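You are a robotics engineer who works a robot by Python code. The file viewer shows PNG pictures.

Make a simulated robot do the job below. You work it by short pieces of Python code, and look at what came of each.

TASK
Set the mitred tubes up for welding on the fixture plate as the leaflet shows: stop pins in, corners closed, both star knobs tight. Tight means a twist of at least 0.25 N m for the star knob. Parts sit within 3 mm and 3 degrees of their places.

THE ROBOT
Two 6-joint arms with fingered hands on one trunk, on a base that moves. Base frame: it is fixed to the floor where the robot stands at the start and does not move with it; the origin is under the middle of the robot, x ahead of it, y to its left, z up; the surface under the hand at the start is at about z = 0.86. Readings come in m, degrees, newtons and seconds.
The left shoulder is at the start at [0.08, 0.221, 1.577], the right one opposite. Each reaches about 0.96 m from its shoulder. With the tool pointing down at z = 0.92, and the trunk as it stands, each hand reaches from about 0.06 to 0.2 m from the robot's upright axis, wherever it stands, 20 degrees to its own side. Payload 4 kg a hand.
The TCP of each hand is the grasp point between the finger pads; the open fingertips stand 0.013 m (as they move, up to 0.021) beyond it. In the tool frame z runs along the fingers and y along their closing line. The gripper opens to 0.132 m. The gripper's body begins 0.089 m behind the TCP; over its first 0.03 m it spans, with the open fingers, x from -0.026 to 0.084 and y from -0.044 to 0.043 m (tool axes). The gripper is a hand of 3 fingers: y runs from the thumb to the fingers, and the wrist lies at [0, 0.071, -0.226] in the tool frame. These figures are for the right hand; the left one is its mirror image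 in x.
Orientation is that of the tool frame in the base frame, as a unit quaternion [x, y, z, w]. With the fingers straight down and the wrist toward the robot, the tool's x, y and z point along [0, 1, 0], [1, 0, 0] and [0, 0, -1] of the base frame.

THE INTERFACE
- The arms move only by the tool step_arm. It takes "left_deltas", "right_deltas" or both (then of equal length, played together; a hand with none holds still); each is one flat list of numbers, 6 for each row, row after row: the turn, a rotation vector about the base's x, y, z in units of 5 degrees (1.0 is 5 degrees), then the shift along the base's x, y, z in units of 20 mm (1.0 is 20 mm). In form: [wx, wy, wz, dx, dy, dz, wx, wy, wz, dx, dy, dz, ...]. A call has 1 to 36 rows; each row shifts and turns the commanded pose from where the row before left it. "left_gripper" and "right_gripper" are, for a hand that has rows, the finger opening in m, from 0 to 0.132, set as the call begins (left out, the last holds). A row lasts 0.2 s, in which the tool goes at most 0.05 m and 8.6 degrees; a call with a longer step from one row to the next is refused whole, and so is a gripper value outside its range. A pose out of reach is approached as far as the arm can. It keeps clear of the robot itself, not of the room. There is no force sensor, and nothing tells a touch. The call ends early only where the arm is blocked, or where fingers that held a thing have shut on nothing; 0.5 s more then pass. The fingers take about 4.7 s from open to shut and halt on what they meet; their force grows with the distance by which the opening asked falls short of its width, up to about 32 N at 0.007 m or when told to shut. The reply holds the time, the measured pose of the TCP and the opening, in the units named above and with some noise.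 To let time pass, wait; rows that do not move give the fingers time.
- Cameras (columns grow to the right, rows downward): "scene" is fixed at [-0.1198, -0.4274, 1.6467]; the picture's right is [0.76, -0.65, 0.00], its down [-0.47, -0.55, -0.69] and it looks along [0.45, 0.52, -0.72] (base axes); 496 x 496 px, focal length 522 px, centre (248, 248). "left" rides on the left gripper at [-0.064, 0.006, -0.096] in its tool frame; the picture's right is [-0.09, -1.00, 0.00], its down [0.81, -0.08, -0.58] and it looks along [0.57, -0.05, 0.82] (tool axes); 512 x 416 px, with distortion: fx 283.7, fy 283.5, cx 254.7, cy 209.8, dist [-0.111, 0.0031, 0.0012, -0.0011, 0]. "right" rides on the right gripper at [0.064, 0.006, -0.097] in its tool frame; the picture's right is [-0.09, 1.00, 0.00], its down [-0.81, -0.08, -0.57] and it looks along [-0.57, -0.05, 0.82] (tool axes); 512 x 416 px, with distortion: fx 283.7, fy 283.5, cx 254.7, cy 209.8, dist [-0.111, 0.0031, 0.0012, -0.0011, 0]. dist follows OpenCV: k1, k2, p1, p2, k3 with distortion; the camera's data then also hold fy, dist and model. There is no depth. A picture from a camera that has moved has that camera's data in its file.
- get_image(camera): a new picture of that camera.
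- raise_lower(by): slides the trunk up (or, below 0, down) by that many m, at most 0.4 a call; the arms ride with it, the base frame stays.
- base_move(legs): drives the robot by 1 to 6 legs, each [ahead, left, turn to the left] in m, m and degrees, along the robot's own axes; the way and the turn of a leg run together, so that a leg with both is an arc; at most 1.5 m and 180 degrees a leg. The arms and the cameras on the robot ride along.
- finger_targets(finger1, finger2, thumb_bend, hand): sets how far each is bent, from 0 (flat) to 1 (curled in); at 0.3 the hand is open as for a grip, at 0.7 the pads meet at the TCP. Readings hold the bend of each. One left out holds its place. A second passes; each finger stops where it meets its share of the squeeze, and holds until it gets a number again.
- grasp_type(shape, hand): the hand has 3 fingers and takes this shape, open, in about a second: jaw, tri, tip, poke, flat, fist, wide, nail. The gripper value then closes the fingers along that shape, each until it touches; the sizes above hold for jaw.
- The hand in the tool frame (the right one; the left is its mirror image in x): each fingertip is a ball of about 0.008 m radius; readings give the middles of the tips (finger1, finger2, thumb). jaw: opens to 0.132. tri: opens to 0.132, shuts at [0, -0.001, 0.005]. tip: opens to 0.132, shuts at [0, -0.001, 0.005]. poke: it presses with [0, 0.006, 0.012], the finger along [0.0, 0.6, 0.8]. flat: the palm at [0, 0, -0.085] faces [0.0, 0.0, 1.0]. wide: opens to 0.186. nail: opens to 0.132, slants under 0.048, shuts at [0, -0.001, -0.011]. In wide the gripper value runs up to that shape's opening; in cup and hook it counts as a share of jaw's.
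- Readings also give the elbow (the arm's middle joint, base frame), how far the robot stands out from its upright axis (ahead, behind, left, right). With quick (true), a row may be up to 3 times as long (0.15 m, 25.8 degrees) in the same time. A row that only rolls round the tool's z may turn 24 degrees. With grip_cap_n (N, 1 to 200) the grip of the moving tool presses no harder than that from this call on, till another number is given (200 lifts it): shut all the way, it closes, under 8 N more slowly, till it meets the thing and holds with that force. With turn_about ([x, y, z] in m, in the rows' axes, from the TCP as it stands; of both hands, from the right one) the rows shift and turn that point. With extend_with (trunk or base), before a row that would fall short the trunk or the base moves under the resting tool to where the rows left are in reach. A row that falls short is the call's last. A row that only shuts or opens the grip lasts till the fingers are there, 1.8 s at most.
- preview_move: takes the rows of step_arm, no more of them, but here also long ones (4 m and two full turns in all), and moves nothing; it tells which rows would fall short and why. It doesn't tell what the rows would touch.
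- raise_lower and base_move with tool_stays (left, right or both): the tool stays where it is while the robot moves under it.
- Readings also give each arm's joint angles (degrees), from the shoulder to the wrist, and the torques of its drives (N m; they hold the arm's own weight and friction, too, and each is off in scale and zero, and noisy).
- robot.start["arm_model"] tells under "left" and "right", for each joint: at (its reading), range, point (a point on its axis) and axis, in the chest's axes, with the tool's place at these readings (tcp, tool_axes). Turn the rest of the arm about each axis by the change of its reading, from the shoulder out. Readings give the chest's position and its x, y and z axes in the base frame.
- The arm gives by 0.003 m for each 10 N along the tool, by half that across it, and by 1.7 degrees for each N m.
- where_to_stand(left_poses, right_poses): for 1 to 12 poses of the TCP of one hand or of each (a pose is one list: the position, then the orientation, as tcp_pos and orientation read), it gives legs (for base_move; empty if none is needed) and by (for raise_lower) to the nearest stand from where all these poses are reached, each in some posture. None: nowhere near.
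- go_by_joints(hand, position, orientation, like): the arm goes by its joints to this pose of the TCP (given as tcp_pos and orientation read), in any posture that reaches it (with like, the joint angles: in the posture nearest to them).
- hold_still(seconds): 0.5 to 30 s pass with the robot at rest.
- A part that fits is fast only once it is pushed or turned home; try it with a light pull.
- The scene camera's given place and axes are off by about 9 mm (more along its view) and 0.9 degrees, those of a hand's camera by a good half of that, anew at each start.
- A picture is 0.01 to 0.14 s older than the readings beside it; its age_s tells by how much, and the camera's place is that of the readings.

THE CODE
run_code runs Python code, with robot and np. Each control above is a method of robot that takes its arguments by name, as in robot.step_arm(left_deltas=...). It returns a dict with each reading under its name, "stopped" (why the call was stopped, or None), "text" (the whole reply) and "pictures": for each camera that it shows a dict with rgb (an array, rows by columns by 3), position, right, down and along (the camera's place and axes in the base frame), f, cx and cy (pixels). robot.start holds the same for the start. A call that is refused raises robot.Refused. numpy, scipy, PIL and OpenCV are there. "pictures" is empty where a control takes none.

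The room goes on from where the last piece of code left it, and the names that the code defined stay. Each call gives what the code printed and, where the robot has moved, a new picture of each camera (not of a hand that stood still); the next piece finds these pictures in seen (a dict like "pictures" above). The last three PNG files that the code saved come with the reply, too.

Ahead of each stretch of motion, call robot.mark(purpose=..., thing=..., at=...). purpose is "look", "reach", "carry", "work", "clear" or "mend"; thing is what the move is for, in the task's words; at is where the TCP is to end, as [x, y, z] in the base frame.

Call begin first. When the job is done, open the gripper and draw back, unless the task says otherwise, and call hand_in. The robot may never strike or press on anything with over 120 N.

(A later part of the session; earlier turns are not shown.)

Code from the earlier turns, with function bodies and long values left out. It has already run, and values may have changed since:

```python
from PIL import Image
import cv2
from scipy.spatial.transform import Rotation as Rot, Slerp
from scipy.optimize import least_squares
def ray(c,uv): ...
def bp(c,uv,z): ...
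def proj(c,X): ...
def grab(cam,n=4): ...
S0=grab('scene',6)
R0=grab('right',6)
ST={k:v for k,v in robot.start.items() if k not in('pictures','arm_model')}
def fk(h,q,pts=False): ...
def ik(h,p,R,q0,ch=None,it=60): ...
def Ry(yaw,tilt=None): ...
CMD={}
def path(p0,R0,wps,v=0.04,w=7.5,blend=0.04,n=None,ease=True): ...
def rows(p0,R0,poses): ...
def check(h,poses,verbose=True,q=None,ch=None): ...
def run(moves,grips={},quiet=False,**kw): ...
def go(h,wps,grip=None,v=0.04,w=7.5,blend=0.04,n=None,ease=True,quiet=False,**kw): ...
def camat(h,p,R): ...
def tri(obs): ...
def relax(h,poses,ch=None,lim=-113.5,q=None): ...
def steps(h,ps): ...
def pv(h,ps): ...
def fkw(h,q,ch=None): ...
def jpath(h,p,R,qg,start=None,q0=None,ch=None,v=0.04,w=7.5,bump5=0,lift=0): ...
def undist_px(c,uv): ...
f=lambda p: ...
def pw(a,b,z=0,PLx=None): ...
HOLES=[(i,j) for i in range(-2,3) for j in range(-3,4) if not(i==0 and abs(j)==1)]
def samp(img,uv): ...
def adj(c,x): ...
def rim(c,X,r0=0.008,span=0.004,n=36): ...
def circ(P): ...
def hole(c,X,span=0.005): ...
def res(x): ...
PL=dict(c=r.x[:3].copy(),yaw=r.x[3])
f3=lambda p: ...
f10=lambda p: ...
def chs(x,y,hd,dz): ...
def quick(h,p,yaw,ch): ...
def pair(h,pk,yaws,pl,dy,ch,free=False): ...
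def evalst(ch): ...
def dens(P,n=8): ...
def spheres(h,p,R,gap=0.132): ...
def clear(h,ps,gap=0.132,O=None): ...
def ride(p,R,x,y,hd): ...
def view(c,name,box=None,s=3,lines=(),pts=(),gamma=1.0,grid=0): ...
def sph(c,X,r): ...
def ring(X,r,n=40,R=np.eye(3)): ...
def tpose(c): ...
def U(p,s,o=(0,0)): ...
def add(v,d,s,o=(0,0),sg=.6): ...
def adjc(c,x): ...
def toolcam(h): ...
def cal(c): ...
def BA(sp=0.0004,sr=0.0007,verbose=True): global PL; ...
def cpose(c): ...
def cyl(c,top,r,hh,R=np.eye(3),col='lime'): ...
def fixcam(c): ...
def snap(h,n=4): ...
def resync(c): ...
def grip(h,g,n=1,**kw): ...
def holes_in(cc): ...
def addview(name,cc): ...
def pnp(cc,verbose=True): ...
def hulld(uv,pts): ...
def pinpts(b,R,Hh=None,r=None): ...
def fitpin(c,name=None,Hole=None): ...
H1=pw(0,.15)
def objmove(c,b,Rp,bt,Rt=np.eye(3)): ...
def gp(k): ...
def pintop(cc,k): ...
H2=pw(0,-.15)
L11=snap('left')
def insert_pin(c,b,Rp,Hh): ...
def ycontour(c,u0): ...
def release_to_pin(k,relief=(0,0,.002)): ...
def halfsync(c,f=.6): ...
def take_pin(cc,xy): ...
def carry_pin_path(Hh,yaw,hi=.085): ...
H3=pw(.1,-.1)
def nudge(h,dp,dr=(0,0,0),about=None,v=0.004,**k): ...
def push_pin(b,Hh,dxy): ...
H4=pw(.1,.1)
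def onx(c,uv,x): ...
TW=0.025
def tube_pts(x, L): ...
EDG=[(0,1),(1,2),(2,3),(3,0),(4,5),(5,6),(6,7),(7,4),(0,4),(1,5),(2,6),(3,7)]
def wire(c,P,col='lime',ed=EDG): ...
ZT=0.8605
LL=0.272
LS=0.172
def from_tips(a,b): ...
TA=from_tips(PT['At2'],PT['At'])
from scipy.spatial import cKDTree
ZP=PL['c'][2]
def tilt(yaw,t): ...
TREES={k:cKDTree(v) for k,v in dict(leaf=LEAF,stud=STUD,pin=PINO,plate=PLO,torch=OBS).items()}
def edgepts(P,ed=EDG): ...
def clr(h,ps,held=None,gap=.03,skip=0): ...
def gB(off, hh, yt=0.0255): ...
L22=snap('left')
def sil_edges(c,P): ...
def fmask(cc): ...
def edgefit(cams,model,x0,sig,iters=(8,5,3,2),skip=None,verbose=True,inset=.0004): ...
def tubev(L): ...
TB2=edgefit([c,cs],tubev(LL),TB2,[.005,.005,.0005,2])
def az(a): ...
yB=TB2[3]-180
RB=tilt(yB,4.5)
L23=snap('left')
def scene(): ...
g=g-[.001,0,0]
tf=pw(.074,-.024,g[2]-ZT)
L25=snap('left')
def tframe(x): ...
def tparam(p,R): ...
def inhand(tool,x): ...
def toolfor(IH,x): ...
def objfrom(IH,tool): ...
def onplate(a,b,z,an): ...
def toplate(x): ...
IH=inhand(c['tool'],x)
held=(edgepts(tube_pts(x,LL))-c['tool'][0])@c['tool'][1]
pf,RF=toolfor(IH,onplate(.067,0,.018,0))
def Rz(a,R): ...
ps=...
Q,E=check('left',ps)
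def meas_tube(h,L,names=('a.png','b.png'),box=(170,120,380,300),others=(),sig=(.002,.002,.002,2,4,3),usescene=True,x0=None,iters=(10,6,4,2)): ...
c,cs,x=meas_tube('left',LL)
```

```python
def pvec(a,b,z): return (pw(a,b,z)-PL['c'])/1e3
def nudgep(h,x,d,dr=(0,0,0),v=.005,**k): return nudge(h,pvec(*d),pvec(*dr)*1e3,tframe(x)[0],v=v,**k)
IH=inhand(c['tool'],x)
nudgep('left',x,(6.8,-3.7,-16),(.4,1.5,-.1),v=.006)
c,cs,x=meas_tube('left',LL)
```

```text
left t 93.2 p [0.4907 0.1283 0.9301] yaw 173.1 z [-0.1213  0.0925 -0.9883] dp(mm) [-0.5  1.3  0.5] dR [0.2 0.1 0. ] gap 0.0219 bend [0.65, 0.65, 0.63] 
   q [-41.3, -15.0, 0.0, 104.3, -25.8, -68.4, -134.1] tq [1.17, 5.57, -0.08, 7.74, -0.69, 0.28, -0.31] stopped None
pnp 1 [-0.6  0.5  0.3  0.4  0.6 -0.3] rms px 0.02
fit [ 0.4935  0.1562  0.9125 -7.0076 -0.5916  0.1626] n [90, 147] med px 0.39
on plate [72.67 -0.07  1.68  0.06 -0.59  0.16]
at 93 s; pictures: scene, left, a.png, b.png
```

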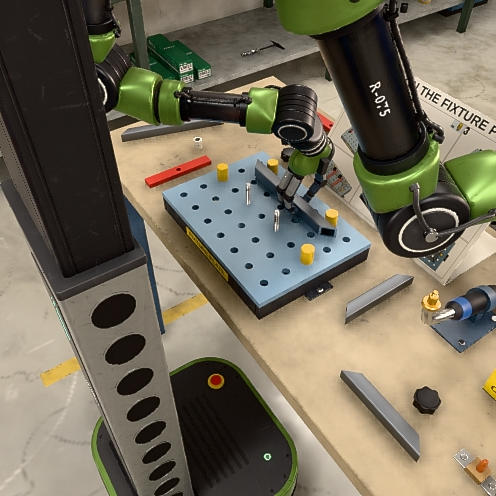

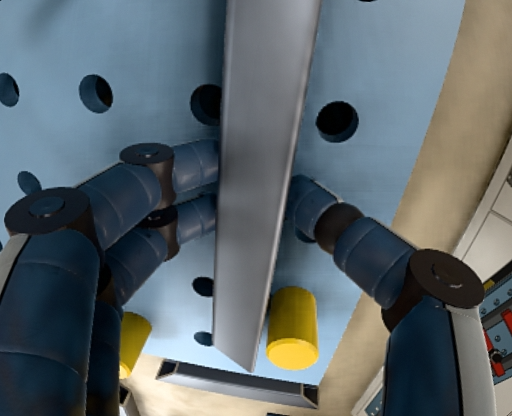

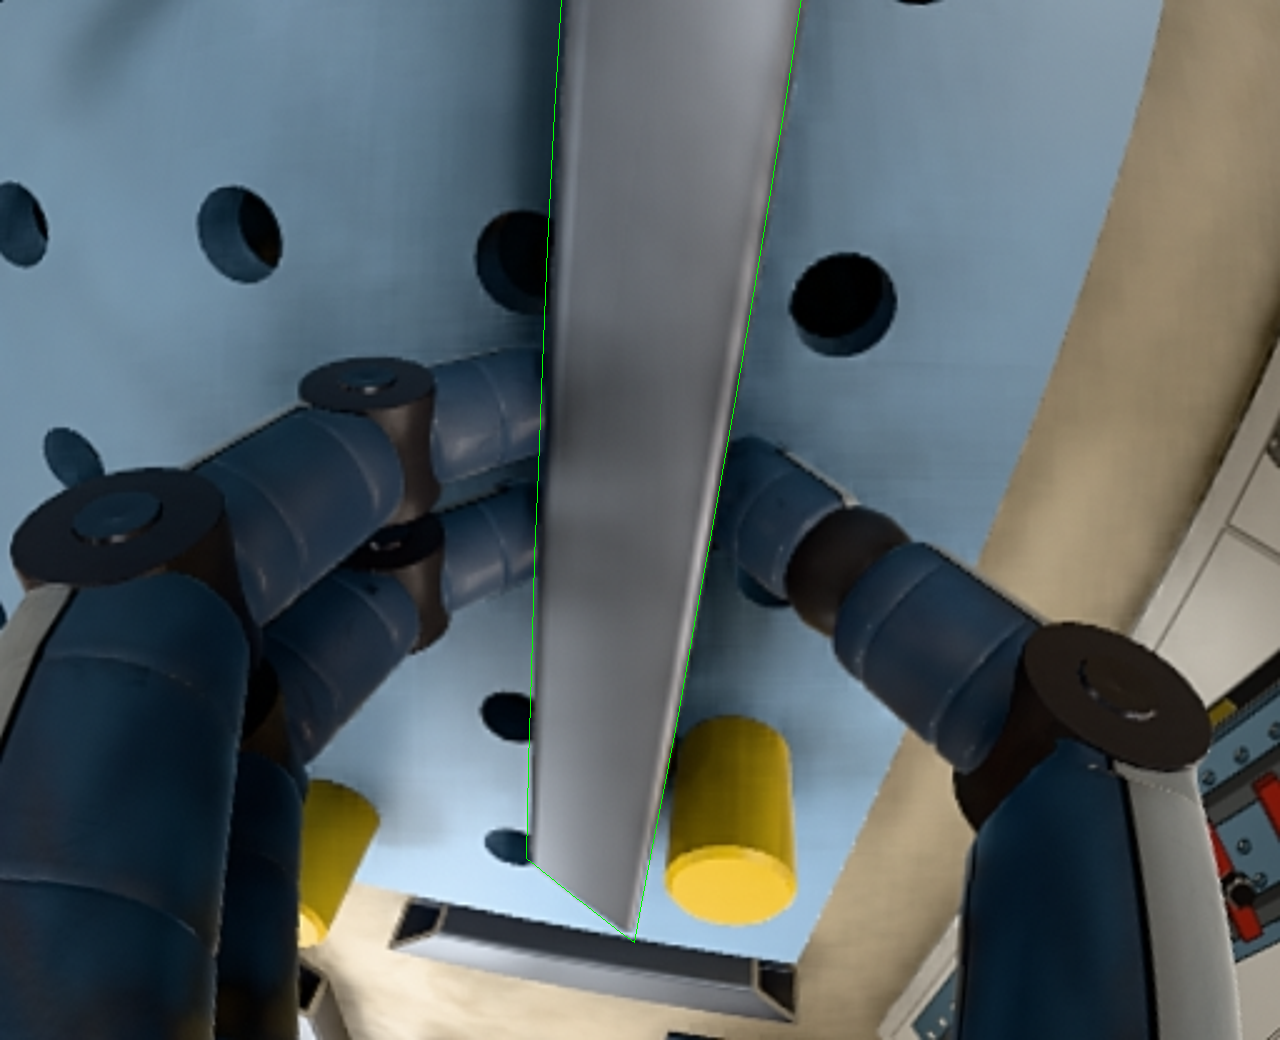

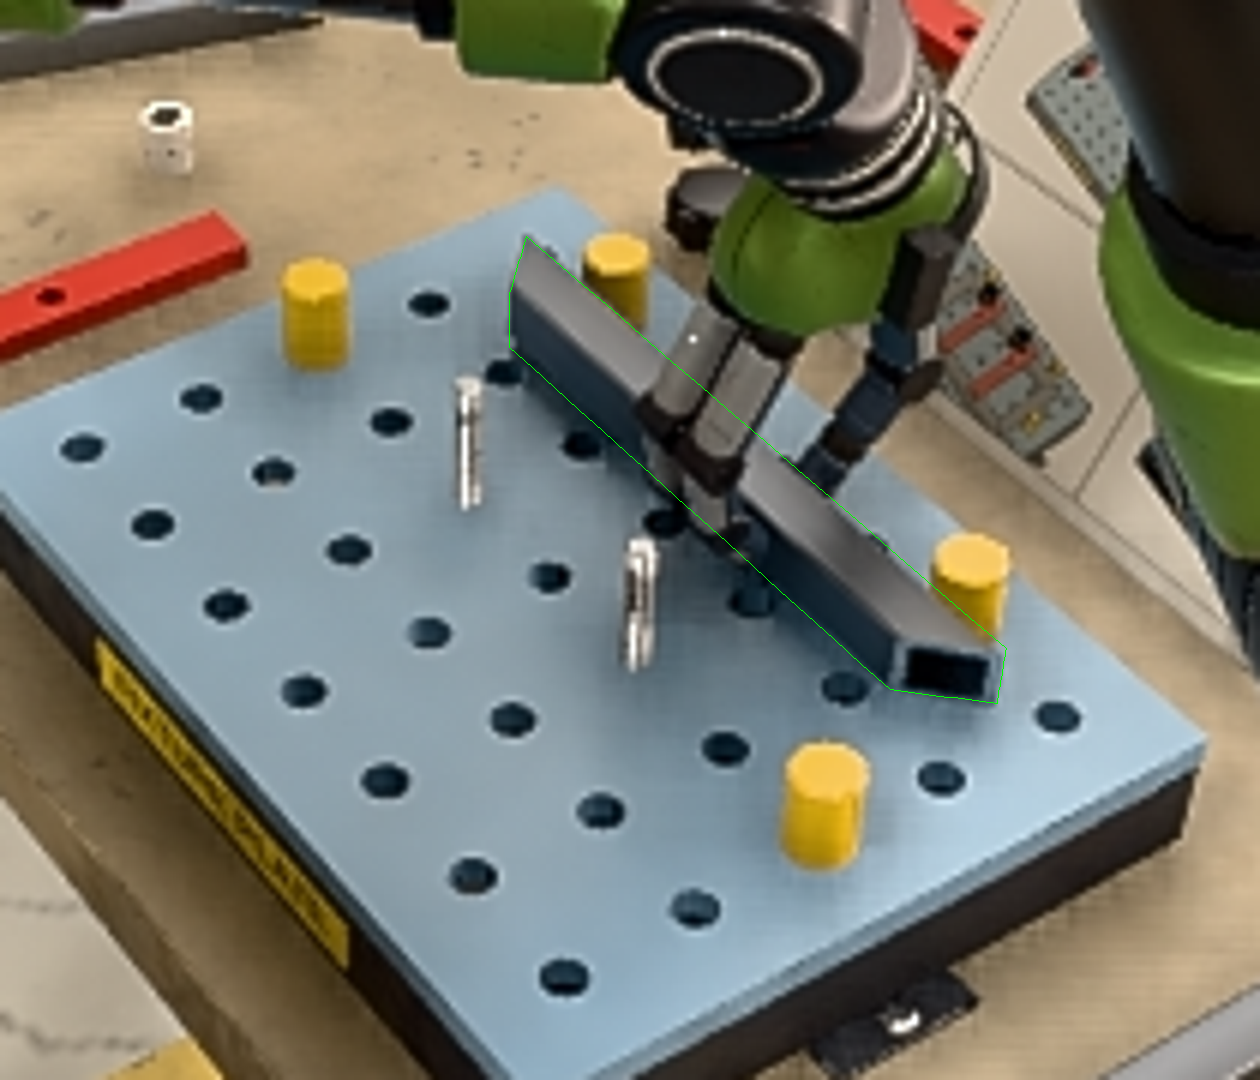

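```python
nudgep('left',x,(2.1,0,-2.8),v=.002)
cc=snap('left'); c=pnp(cc); x=edgefit([c,scene()],tubev(LL),objfrom(IH,c['tool']),(.002,.002,.002,2,4,3),iters=(6,4,2)); print(toplate(x)); assert abs(x[2]-ZP)<.0012
robot.mark(purpose='clear',thing='long mitred tube',at=list(CMD['left'][0]+[0,0,.08]))
grip('left',0.038,quiet=True)
c,cs,TF=meas_tube('left',LL,x0=np.r_[x[:2],ZP,x[3]],sig=(.002,.002,.0002,2),iters=(5,3,2)); L26=c
```

```text
left t 94.1 p [0.492  0.1287 0.9285] yaw 173.0 z [-0.1214  0.0897 -0.9885] dp(mm) [-1.3  1.9  1.7] dR [ 0.   0.1 -0. ] gap 0.0219 bend [0.65, 0.65, 0.63] 
   q [-41.2, -14.6, 0.0, 103.6, -25.8, -68.0, -134.1] tq [-0.13, 5.89, -0.18, 7.56, -0.85, 0.18, -0.24] stopped None
pnp 2 [-0.  -0.9 -0.5  0.5 -0.1  0.9] rms px 0.05
fit [ 0.4955  0.1546  0.9108 -6.9191 -0.3945 -0.1938] n [83, 153] med px 0.36
[74.85 -1.45 -0.04  0.15 -0.39 -0.19]
   tips [[-0.0118, 0.0271, 0.005], [0.0117, 0.0259, 0.0054], [0.0003, -0.0266, 0.0038]]
pnp 2 [-0.   0.  -0.6  0.5 -0.2 -0.2] rms px 0.02
fit [ 0.4943  0.1537  0.9109 -6.764 ] n [96, 151] med px 0.34
on plate [73.77 -2.41  0.05  0.31]
at 95 s; pictures: scene, left, a.png, b.png
```

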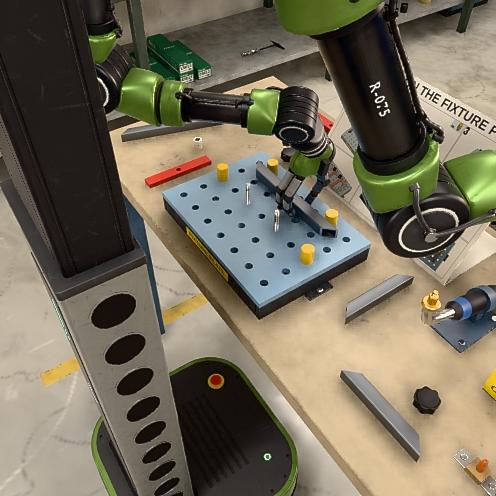

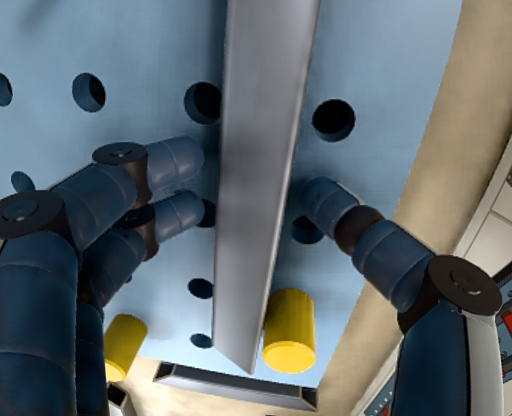

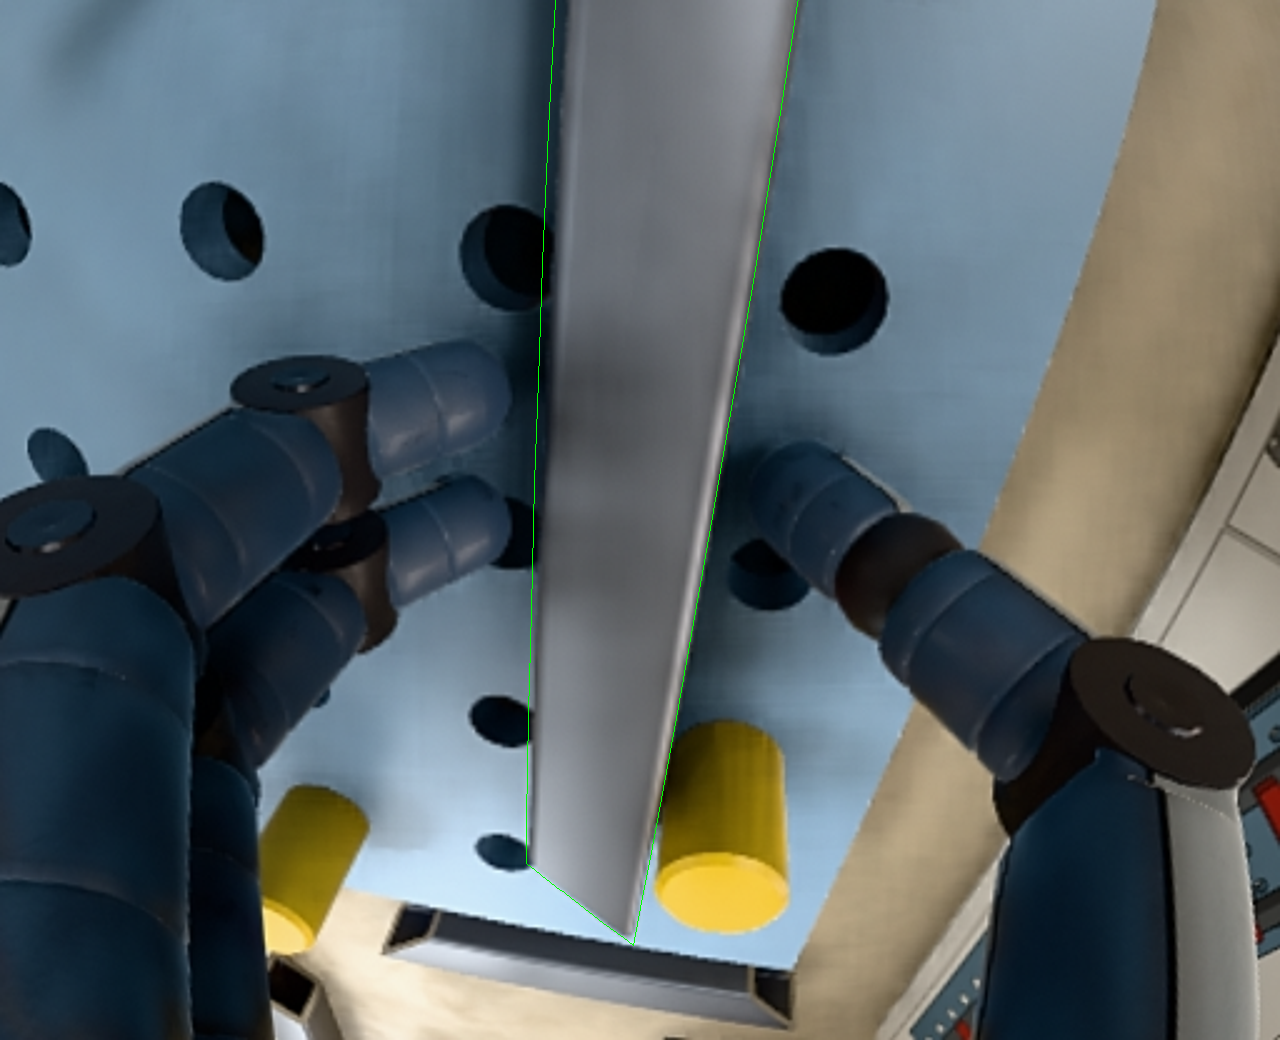

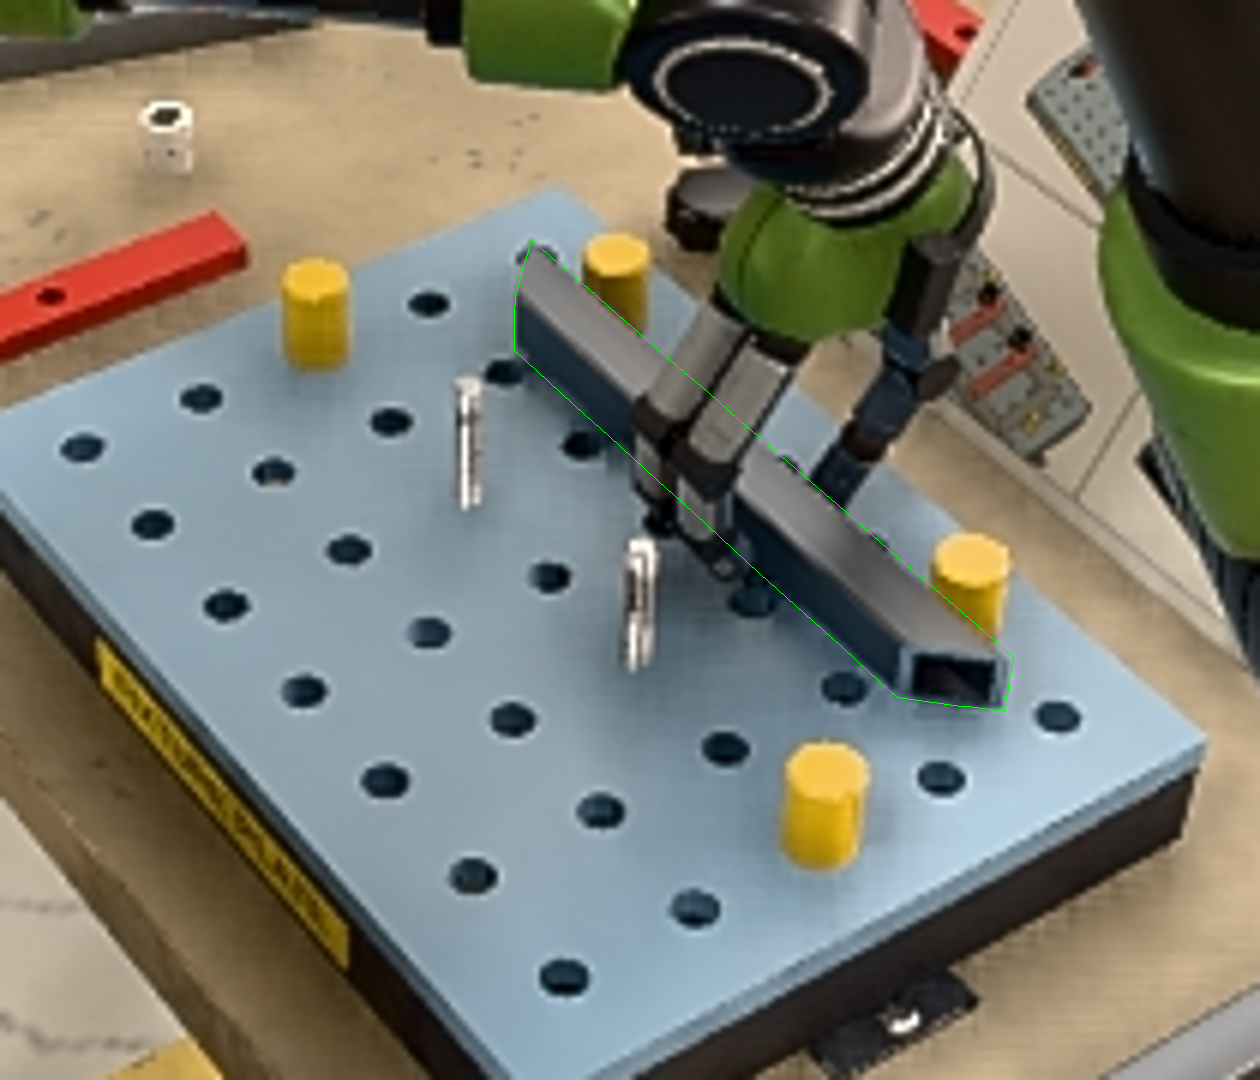

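```python
def occl(cc,c,objs):
    m=fmask(cc)
    Ps=list(objs)+[pinpts(Hh,np.eye(3)) for Hh in (H1,H2,H3,H4)]+[np.vstack([ring(pw(0,b,z),.0055,10) for z in (0,.056)]) for b in(-.05,.05)]
    for P in Ps:
        if len(P)==8:
            for t in np.arange(20)/20:
                S=np.array([P[a]+(P[b]-P[a])*s for a,b in((0,1),(3,2),(4,5),(7,6)) for s in (t,t+.05)]); u=proj(c,S)
                if u.min()>-900: cv2.fillConvexPoly(m,cv2.convexHull(np.round(u).astype(np.int32)),1)
        else:
            u=proj(c,P)
            if u.min()>-900: cv2.fillConvexPoly(m,cv2.convexHull(np.round(u).astype(np.int32)),1)
    k=7 if cc['h']!='scene' else 3
    return cv2.dilate(m,np.ones((k,k),np.uint8))
def pnp2(cc,objs=(),verbose=True,c0=None):
    c0=c0 or cal(cc); x=np.zeros(6); im=cv2.GaussianBlur(cc['rgb'].astype('f4').mean(-1),(0,0),.6); mk=occl(cc,c0,objs)
    th=np.linspace(0,2*np.pi,28,endpoint=False); e=np.c_[np.cos(th),np.sin(th),0*th]; tg=np.c_[-np.sin(th),np.cos(th),0*th]
    X=np.vstack([pw(i*.05,j*.05)+.008*e for i,j in HOLES]); E=np.tile(e,(len(HOLES),1)); TG=np.tile(tg,(len(HOLES),1)); sig=np.array([.0008]*3+[.002]*3)
    for W in (6,3,2):
        c=adj(c0,x); u=proj(c,X); d=proj(c,X+TG*1e-4)-u; o=proj(c,X+E*1e-4)-u; I=[];Uo=[];N=[]
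        for k in range(len(X)):
            if not(3<u[k,0]<508 and 3<u[k,1]<412) or mk[int(u[k,1]),int(u[k,0])]: continue
            n=np.array([-d[k,1],d[k,0]]); n/=np.linalg.norm(n); n*=np.sign(n@o[k]); ss=np.arange(-W-1,W+1.01,.25)
            v=samp(im,u[k]+np.outer(ss,n)); gr=v[4:]-v[:-4]; j=gr.argmax()
            if gr[j]<8 or j<2 or j>len(gr)-3: continue
            w=gr[j-2:j+3]-gr[j-2:j+3].min()*.9; I.append(k); Uo.append(u[k]+n*(ss[2:-2][j-2:j+3]*w).sum()/w.sum()); N.append(n)
        if len(I)<10: print('few rim points'); break
        Uo=np.array(Uo);N=np.array(N); f=lambda z:((proj(adj(c0,z*sig),X[I])-Uo)*N).sum(1)/.5; fs=max(1,W/2)
        s=least_squares(lambda z:np.r_[np.sign(f(z))*np.sqrt(np.log1p((f(z)/fs)**2))*fs,z],x/sig); x=s.x*sig
    d=adj(c0,x); p,R=cc['tool']; dR=Rot.from_rotvec(x[3:]).as_matrix(); d['tool']=(d['position']+dR@(p-c0['position']),dR@R)
    if verbose and len(I)>=10: print('pnp2 pts',len(I),np.round(x*1e3,1),'med px %.2f'%(np.median(np.abs(f(s.x)))*.5))
    return d
H1,H2,H3,H4=pw(0,.15),pw(0,-.15),pw(.1,-.1),pw(.1,.1)
c=pnp2(L26,[tube_pts(TF,LL)],c0=L26)
for cams in ([c],[cs]): print(toplate(edgefit(cams,tubev(LL),onplate(.0745,-.001,0,0),(.002,.004,.00005,2),iters=(5,3,2))))
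x=edgefit([cs],lambda x:tubev(x[4])(x[:4]),np.r_[TF,LL],(.002,.004,.00005,2,.004),iters=(5,3,2)); print(toplate(x),x[4])
nom=onplate(.0745,0,0,0); P=tube_pts(nom,LL)
a=view(cs,None,(245,152,285,187),18,wire(cs,P,ed=sil_edges(cs,P))+[proj(cs,ring(pw(i*.05,j*.05),.008)) for i,j in HOLES]); b=view(cs,None,(305,207,345,242),18,wire(cs,P,ed=sil_edges(cs,P)+[(0,3),(3,7)])+[proj(cs,ring(pw(i*.05,j*.05),.008)) for i,j in HOLES])
Image.fromarray(np.hstack([a,b])).save('a.png')
view(c,'b.png',(170,260,330,390),8,wire(c,P,ed=EDG[:4])+[proj(c,ring(pw(i*.05,j*.05),.008)) for i,j in HOLES]+[proj(c,pinpts(H3,np.eye(3)))])
```

```text
pnp2 pts 143 [ 0.2 -0.2 -0.2  0.1  2.1 -1.3] med px 0.19
fit [ 0.4942  0.1535  0.9108 -6.7849] n [95] med px 0.36
[73.76 -2.7  -0.    0.29]
fit [ 0.4947  0.1557  0.9108 -7.1071] n [157] med px 0.33
[73.96 -0.38 -0.   -0.04]
fit [ 0.4946  0.1553  0.9109 -7.0343  0.2726] n [153] med px 0.33
[73.9  -0.84  0.05  0.04  0.27] 0.27255784721231846
at 95 s; pictures: a.png, b.png
```

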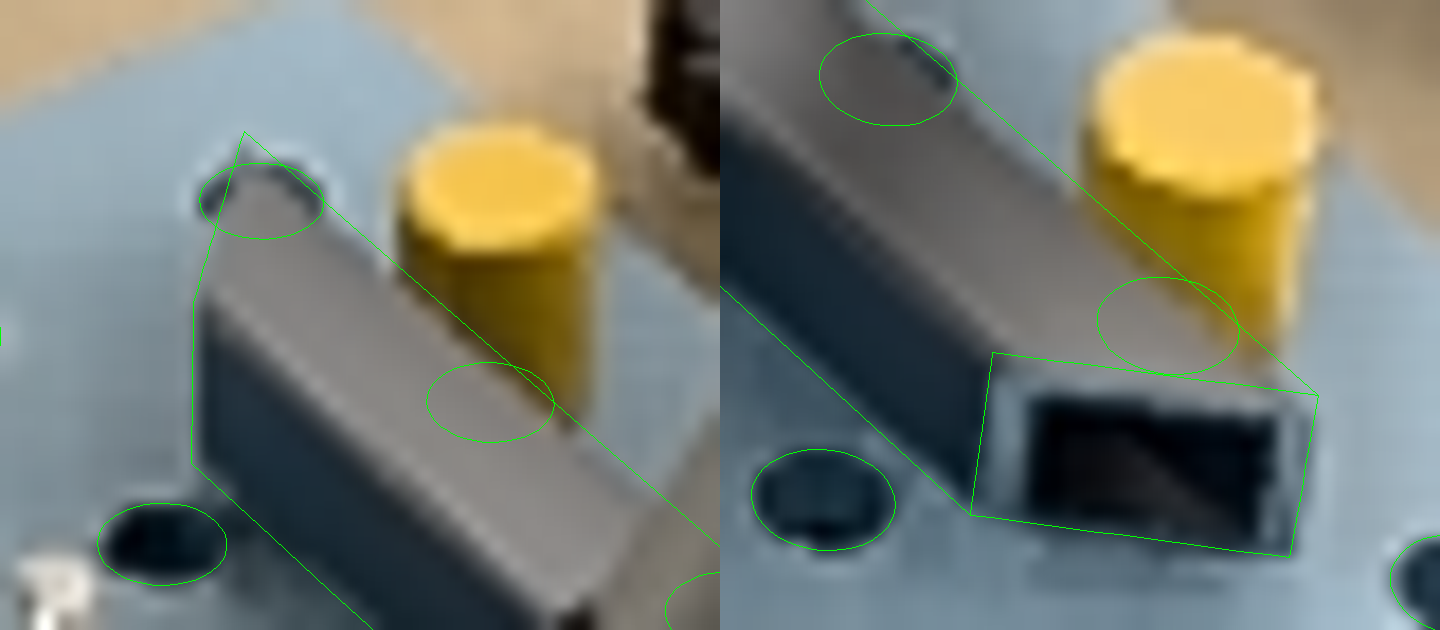

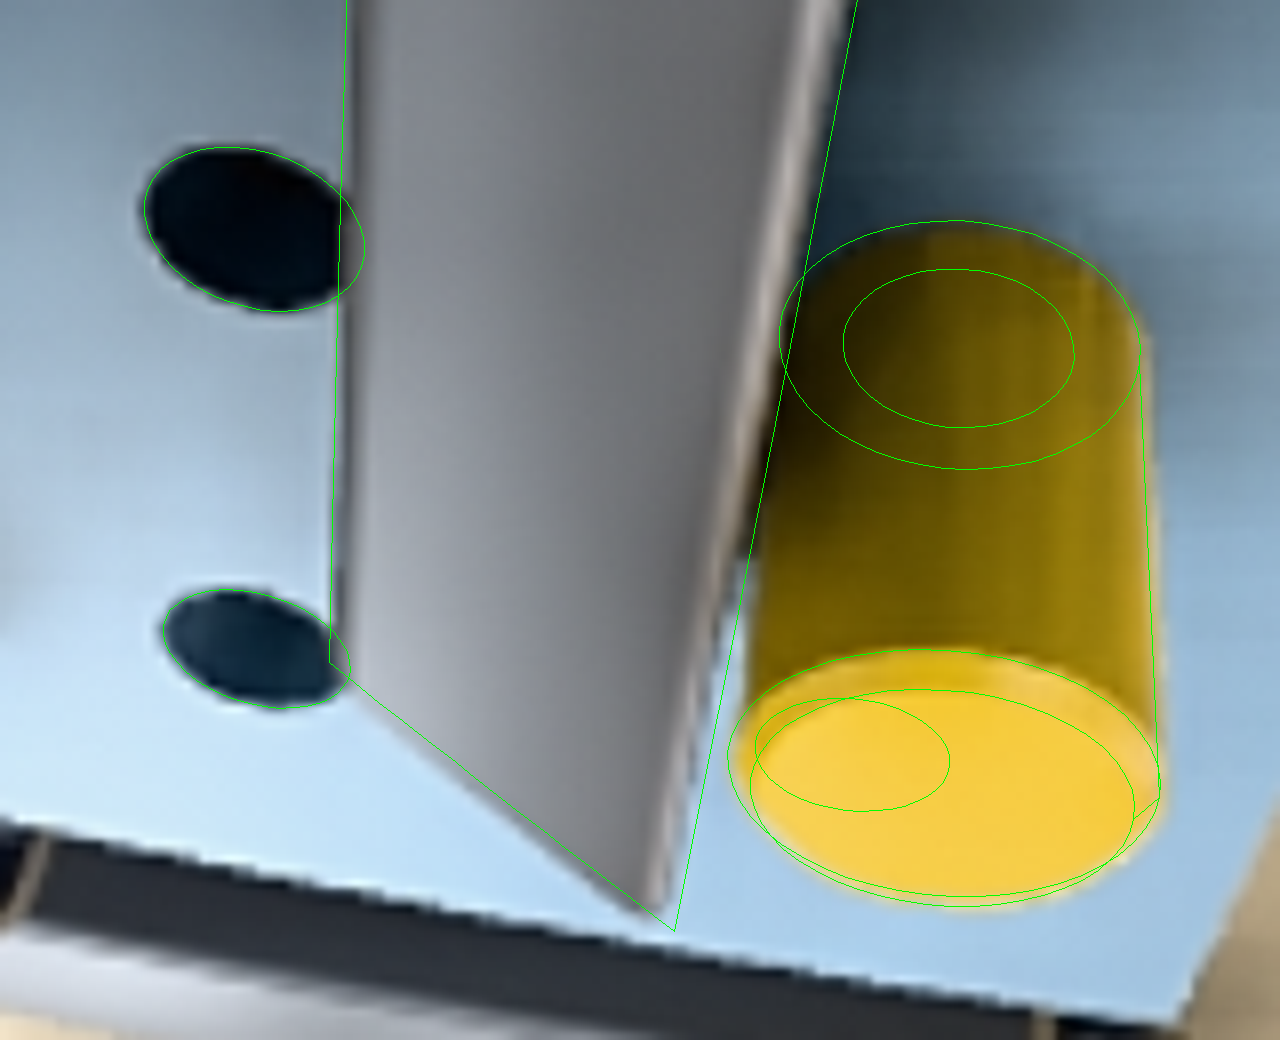

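```python
TF=onplate(.074,-.0012,0,0)
S0c=cal(S0); R0c=cal(R0)
TC=from_tips(bp(cs,U((806,522),7,(230,250)),ZT),bp(cs,U((1275,237),7,(230,250)),ZT))
TD=from_tips(bp(cs,U((105,182),9,(330,350)),ZT+TW),bp(cs,U((780,1010),9,(330,350)),ZT)); print(TC,TD)
x=edgefit([cs,R0c,cal(L11)],lambda x:tubev(x[4])(x[:4]),np.r_[TC,LS],[.003,.003,.001,1,.003]); TC=x[:4]
x=edgefit([cs],lambda x:tubev(x[4])(x[:4]),np.r_[TD,LS],[.003,.003,.0003,1,.003]); TD=x[:4]
view(cs,'a.png',(330,260,496,470),6,wire(cs,tube_pts(TC,LS))+wire(cs,tube_pts(TD,LS)))
view(cal(L11),'b.png',(100,300,300,416),6)
print('ring',tri([(S0c,U((660,480),10,(400,260))),(R0c,U((578,410),4,(60,280))),(cal(L11),(163,388))]))
print('neck0',tri([(S0c,U((510,520),10,(400,260))),(R0c,U((490,428),4,(60,280))),(cal(L11),(139,388))]))
print('end',tri([(R0c,U((1085,242),4,(60,280))),(cal(L11),(255,385))]))
```

```text
[  0.4652  -0.1105   0.8605 -97.229 ] [  0.2911  -0.2657   0.8605 173.6013]
fit [  0.4638  -0.1109   0.8603 -97.0915   0.1698] n [132, 123, 76] med px 0.42
fit [  0.2904  -0.2653   0.8605 173.1111   0.1734] n [135] med px 0.28
ring (array([ 0.5002, -0.2506,  0.939 ]), [array([-4.2,  0.9]), array([ 6.8, -0.2]), array([-4.3,  3.3])])
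neck0 (array([ 0.4733, -0.2429,  0.9466]), [array([-1. , -0.1]), array([ 2.2, -0.3]), array([-1.9,  0.6])])
end (array([ 0.6405, -0.2562,  0.8916]), [array([-0.2, -1.6]), array([-0.4,  1.4])])
at 95 s; pictures: a.png, b.png
```

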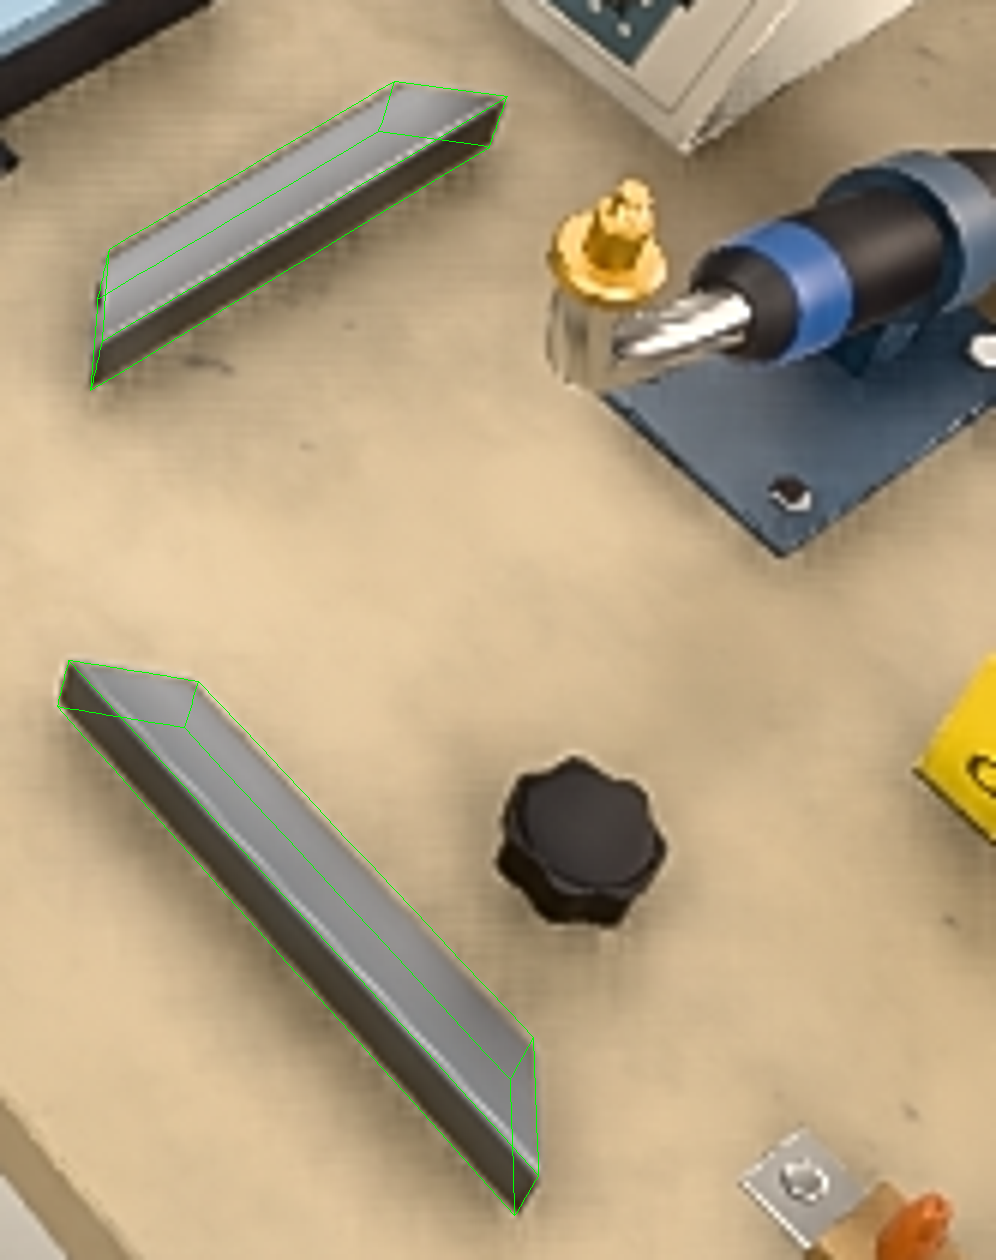

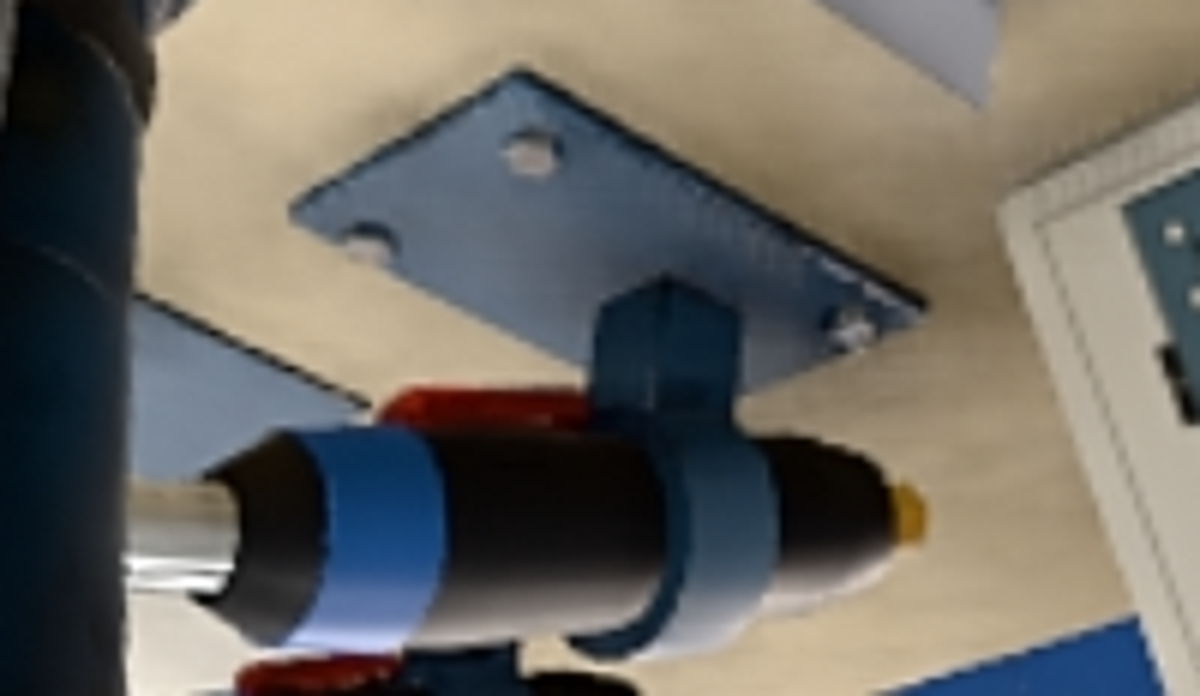

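```python
def onplane(c,uv,p,n):
    d=ray(c,uv)[0]; return c['position']+d*((p-c['position'])@n)/(d@n)
nT=az(83); T1=[np.array([0.64,-0.262,0.892]),np.array([0.4733,-0.243,0.9466])]+[onplane(cs,U(u,10,(400,260)),np.array([0.4733,-0.243,0.9466]),nT) for u in [(350,580),(285,570),(315,420),(355,315)]]
print(np.array(T1))
OBS=np.vstack([dens(T1,12),dens(T1,12)+[.0375,-.125,0]]); TREES['torch']=cKDTree(np.vstack([OBS+.013*np.array(d) for d in [(1,0,0),(-1,0,0),(0,1,0),(0,-1,0),(0,0,1),(-.7,.7,0),(-.7,-.7,0)]]))
def tgrasp(T,yaw,off,t=4.5):
    R=tilt(yaw,t); return np.r_[T[:2],T[2]+TW-.0115]+R[:,0]*off-R@[0,0,.0045],R
gA,RA=tgrasp(TA,TA[3],0); gC,RC=tgrasp(TC,TC[3]+180,.027); print(gA,gC)
pL=CMD['left'][0]
psL=path(*CMD['left'],[(pL+[.003,0,.035],None)],v=.018,ease=False); psL+=path(*psL[-1],[(np.r_[pL[:2],1.0]+[.006,0,0],None),(gA+[0,0,.10],RA),(gA+[0,0,.03],RA)],blend=.04)
check('left',psL); clr('left',psL,gap=.038)
psR=path(*CMD['right'],[([.56,-.30,1.15],Ry(68,[-8,-24,0])),([.51,-.12,1.06],Ry(83,[0,-12,0])),(gC+[0.005,0,.08],RC),(gC+[0,0,.028],RC)],blend=.08,n=len(psL))
check('right',psR); clr('right',psR,gap=.05); print(steps('right',psR))
print(robot.preview_move(right_deltas=rows(*CMD['right'],psR),left_deltas=rows(*CMD['left'],psL))['text'])
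IHC=inhand((gC,RC),TC); pf,RF=toolfor(IHC,onplate(0,.124,0,90)); print(pf,ik('right',pf,RF,[-50,10,0,80,20,-60,140]))
```

```text
[[ 0.64   -0.262   0.892 ]
 [ 0.4733 -0.243   0.9466]
 [ 0.4314 -0.2379  0.9621]
 [ 0.4093 -0.2351  0.9818]
 [ 0.3995 -0.2339  1.0271]
 [ 0.3985 -0.2338  1.0526]]
[0.5062 0.605  0.8785] [ 0.437  -0.1079  0.8783]
left n 19 maxerr 0.0 min [ -40.  -28.    0.   94.  -25.  -77. -158.] max [  53.   -9.    0.  123.  -13.  -53. -136.] end [  53.   -9.    0.   94.  -15.  -53. -153.]
{'leaf': 'hand 118@0', 'stud': 'hand 16@0', 'pin': 'hand 28@8', 'plate': 'hand 10@0', 'torch': 'hand 292@0'}
right n 19 maxerr 0.0002 min [ -20.  -19.    0.  103.  -46. -106.  -91.] max [ 24.  17.   0. 129. -34. -96. -71.] end [-20. -19.   0. 103. -34. -96. -71.]
{'leaf': 'hand 139@7', 'stud': 'hand 151@18', 'pin': 'hand 51@18', 'plate': 'hand 29@17', 'torch': 'hand 53@16'}
(np.float64(5.921602333294419), np.float64(0.03659242834850657))
left hand would fall short: row 12, 13, 14, 15, 16, 17 (row 12: the arm would meet the robot's body; short by 0.037 m and 6.0 degrees; another posture of the arm reaches the last pose; with extend_with the robot looks for a place from which the rows are in reach)
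left fingertips at the last pose, as now bent (base frame): [[0.484, 0.586, 0.907], [0.506, 0.577, 0.907], [0.516, 0.631, 0.903]]
right fingertips at the last pose, as now bent (base frame): [[0.431, -0.068, 0.904], [0.455, -0.071, 0.904], [0.434, -0.145, 0.899]]
[0.4635 0.2853 0.9288] (array([-60.8366,   7.6309,   0.    ,  80.0283,  20.2051, -57.824 , 143.5473]), np.float64(0.00017756324092324744))
at 95 s; pictures: scene
```

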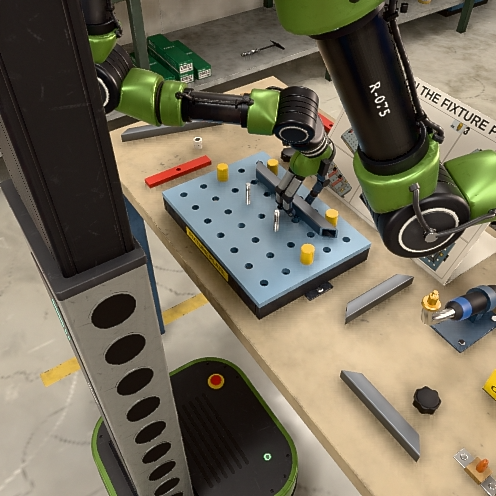

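```python
Q,E=check('left',psL,False)
for i,q in enumerate(Q): print(i+1,np.round(q[:4]),np.round(fk('left',q,True)[2][3][0],3))
psL=path(*CMD['left'],[(pL+[.003,0,.035],None)],v=.018,ease=False); psL+=path(*psL[-1],[(np.r_[pL[:2],0.995]+[.006,0,0],None),([.565,.40,.98],tilt(-140,4.5)),(gA+[0.012,0,.065],RA),(gA+[0,0,.03],RA)],blend=.06)
check('left',psL); clr('left',psL,gap=.038)
psR=path(*CMD['right'],[([.56,-.30,1.15],Ry(68,[-8,-24,0])),([.51,-.12,1.06],Ry(83,[0,-12,0])),(gC+[0.005,0,.08],RC),(gC+[0,0,.028],RC)],blend=.08,n=len(psL))
print(robot.preview_move(right_deltas=rows(*CMD['right'],psR),left_deltas=rows(*CMD['left'],psL))['text'])
```

```text
1 [-40. -14.   0. 106.] [ 0.034  0.254 -0.372]
2 [-40. -14.   0. 109.] [ 0.034  0.254 -0.372]
3 [-40. -14.   0. 112.] [ 0.034  0.253 -0.372]
4 [-37. -16.   0. 116.] [ 0.024  0.258 -0.371]
5 [-32. -19.   0. 118.] [ 0.004  0.264 -0.366]
6 [-26. -22.   0. 120.] [-0.019  0.265 -0.361]
7 [-18. -25.   0. 122.] [-0.04   0.257 -0.356]
8 [ -9. -27.   0. 123.] [-0.056  0.24  -0.352]
9 [  0. -28.   0. 123.] [-0.063  0.218 -0.35 ]
10 [ 10. -27.   0. 122.] [-0.061  0.195 -0.35 ]
11 [ 19. -26.   0. 121.] [-0.049  0.175 -0.353]
12 [ 28. -24.   0. 120.] [-0.03   0.162 -0.357]
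13 [ 36. -22.   0. 118.] [-0.007  0.159 -0.362]
14 [ 42. -18.   0. 115.] [ 0.016  0.164 -0.368]
15 [ 48. -14.   0. 112.] [ 0.039  0.177 -0.372]
16 [ 52. -11.   0. 107.] [ 0.055  0.192 -0.375]
17 [ 53.  -9.   0. 101.] [ 0.062  0.2   -0.376]
18 [53. -9.  0. 97.] [ 0.064  0.202 -0.376]
19 [53. -9.  0. 94.] [ 0.065  0.204 -0.376]
left n 18 maxerr 0.0 min [ -40.  -21.    0.   94.  -25.  -76. -153.] max [  53.   -9.    0.  118.  -15.  -53. -136.] end [  53.   -9.    0.   94.  -15.  -53. -153.]
{'leaf': 'hand 118@0', 'stud': 'hand 16@0', 'pin': 'hand 20@6', 'plate': 'hand 10@0', 'torch': 'hand 292@0'}
every row is in reach
left fingertips at the last pose, as now bent (base frame): [[0.484, 0.586, 0.907], [0.506, 0.577, 0.906], [0.516, 0.63, 0.903]]
right fingertips at the last pose, as now bent (base frame): [[0.431, -0.068, 0.904], [0.455, -0.071, 0.904], [0.433, -0.146, 0.899]]
at 95 s; pictures: scene
```

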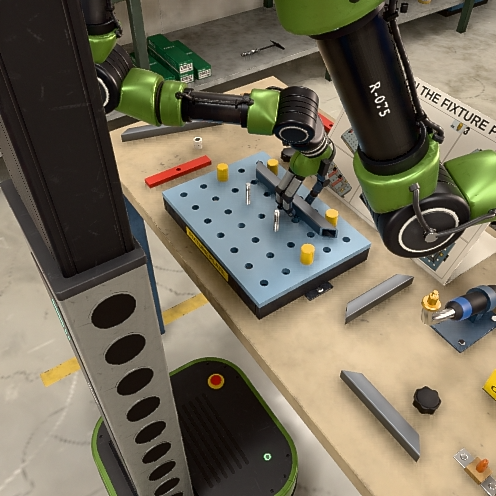

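```python
robot.mark(purpose='reach',thing='short mitred tube',at=list(gC))
run({'right':psR,'left':psL},{'right':0.042})
L27=snap('left'); R3=snap('right'); cs=scene(); S5=cs
c=cal(R3); x=edgefit([c],tubev(LS),TC,[.003,.003,.0003,1]); view(c,'a.png',None,2.5,wire(c,tube_pts(TC,LS))+[sph(c,c['tool'][0]+c['tool'][1]@t,.008) for t in np.array(ST['right_fingertips'])]+[proj(c,ring(pw(i*.05,j*.05),.008)) for i,j in HOLES])
c=cal(L27); x=edgefit([c,cs],tubev(LL),TA,[.003,.003,.0003,1]); 
print(toplate(edgefit([cs],tubev(LL),TF,(.002,.004,.00005,2),iters=(5,3,2))))
```

```text
right t 100.1 p [ 0.4404 -0.1081  0.9072] yaw 82.7 z [ 0.009   0.0775 -0.9969] dp(mm) [ 3.4 -0.2  0.9] dR [-0.   0.1 -0.3] gap 0.0412 bend [0.57, 0.57, 0.57] 
   q [-19.5, -18.9, 0.0, 103.0, -33.6, -95.8, -71.2] tq [0.05, 2.01, -0.42, 6.94, -0.6, -0.34, 0.05] stopped None
left t 100.1 p [0.5063 0.6065 0.9104] yaw -113.4 z [-0.0335 -0.0727 -0.9968] dp(mm) [0.1 1.5 1.9] dR [-0.   0.1 -0.2] gap 0.0368 bend [0.59, 0.59, 0.59] 
   q [53.6, -9.3, 0.0, 95.6, -15.0, -53.6, -153.6] tq [-0.16, 5.11, -0.07, 6.41, -0.39, 0.31, -0.16] stopped None
fit [  0.4649  -0.1114   0.8602 -97.1084] n [92] med px 0.27
fit [   0.5068    0.6036    0.8608 -113.1709] n [115, 194] med px 0.43
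fit [ 0.4947  0.155   0.9108 -6.8899] n [78] med px 0.47
[74.05 -1.07 -0.    0.18]
at 100 s; pictures: scene, right, left, a.png
```

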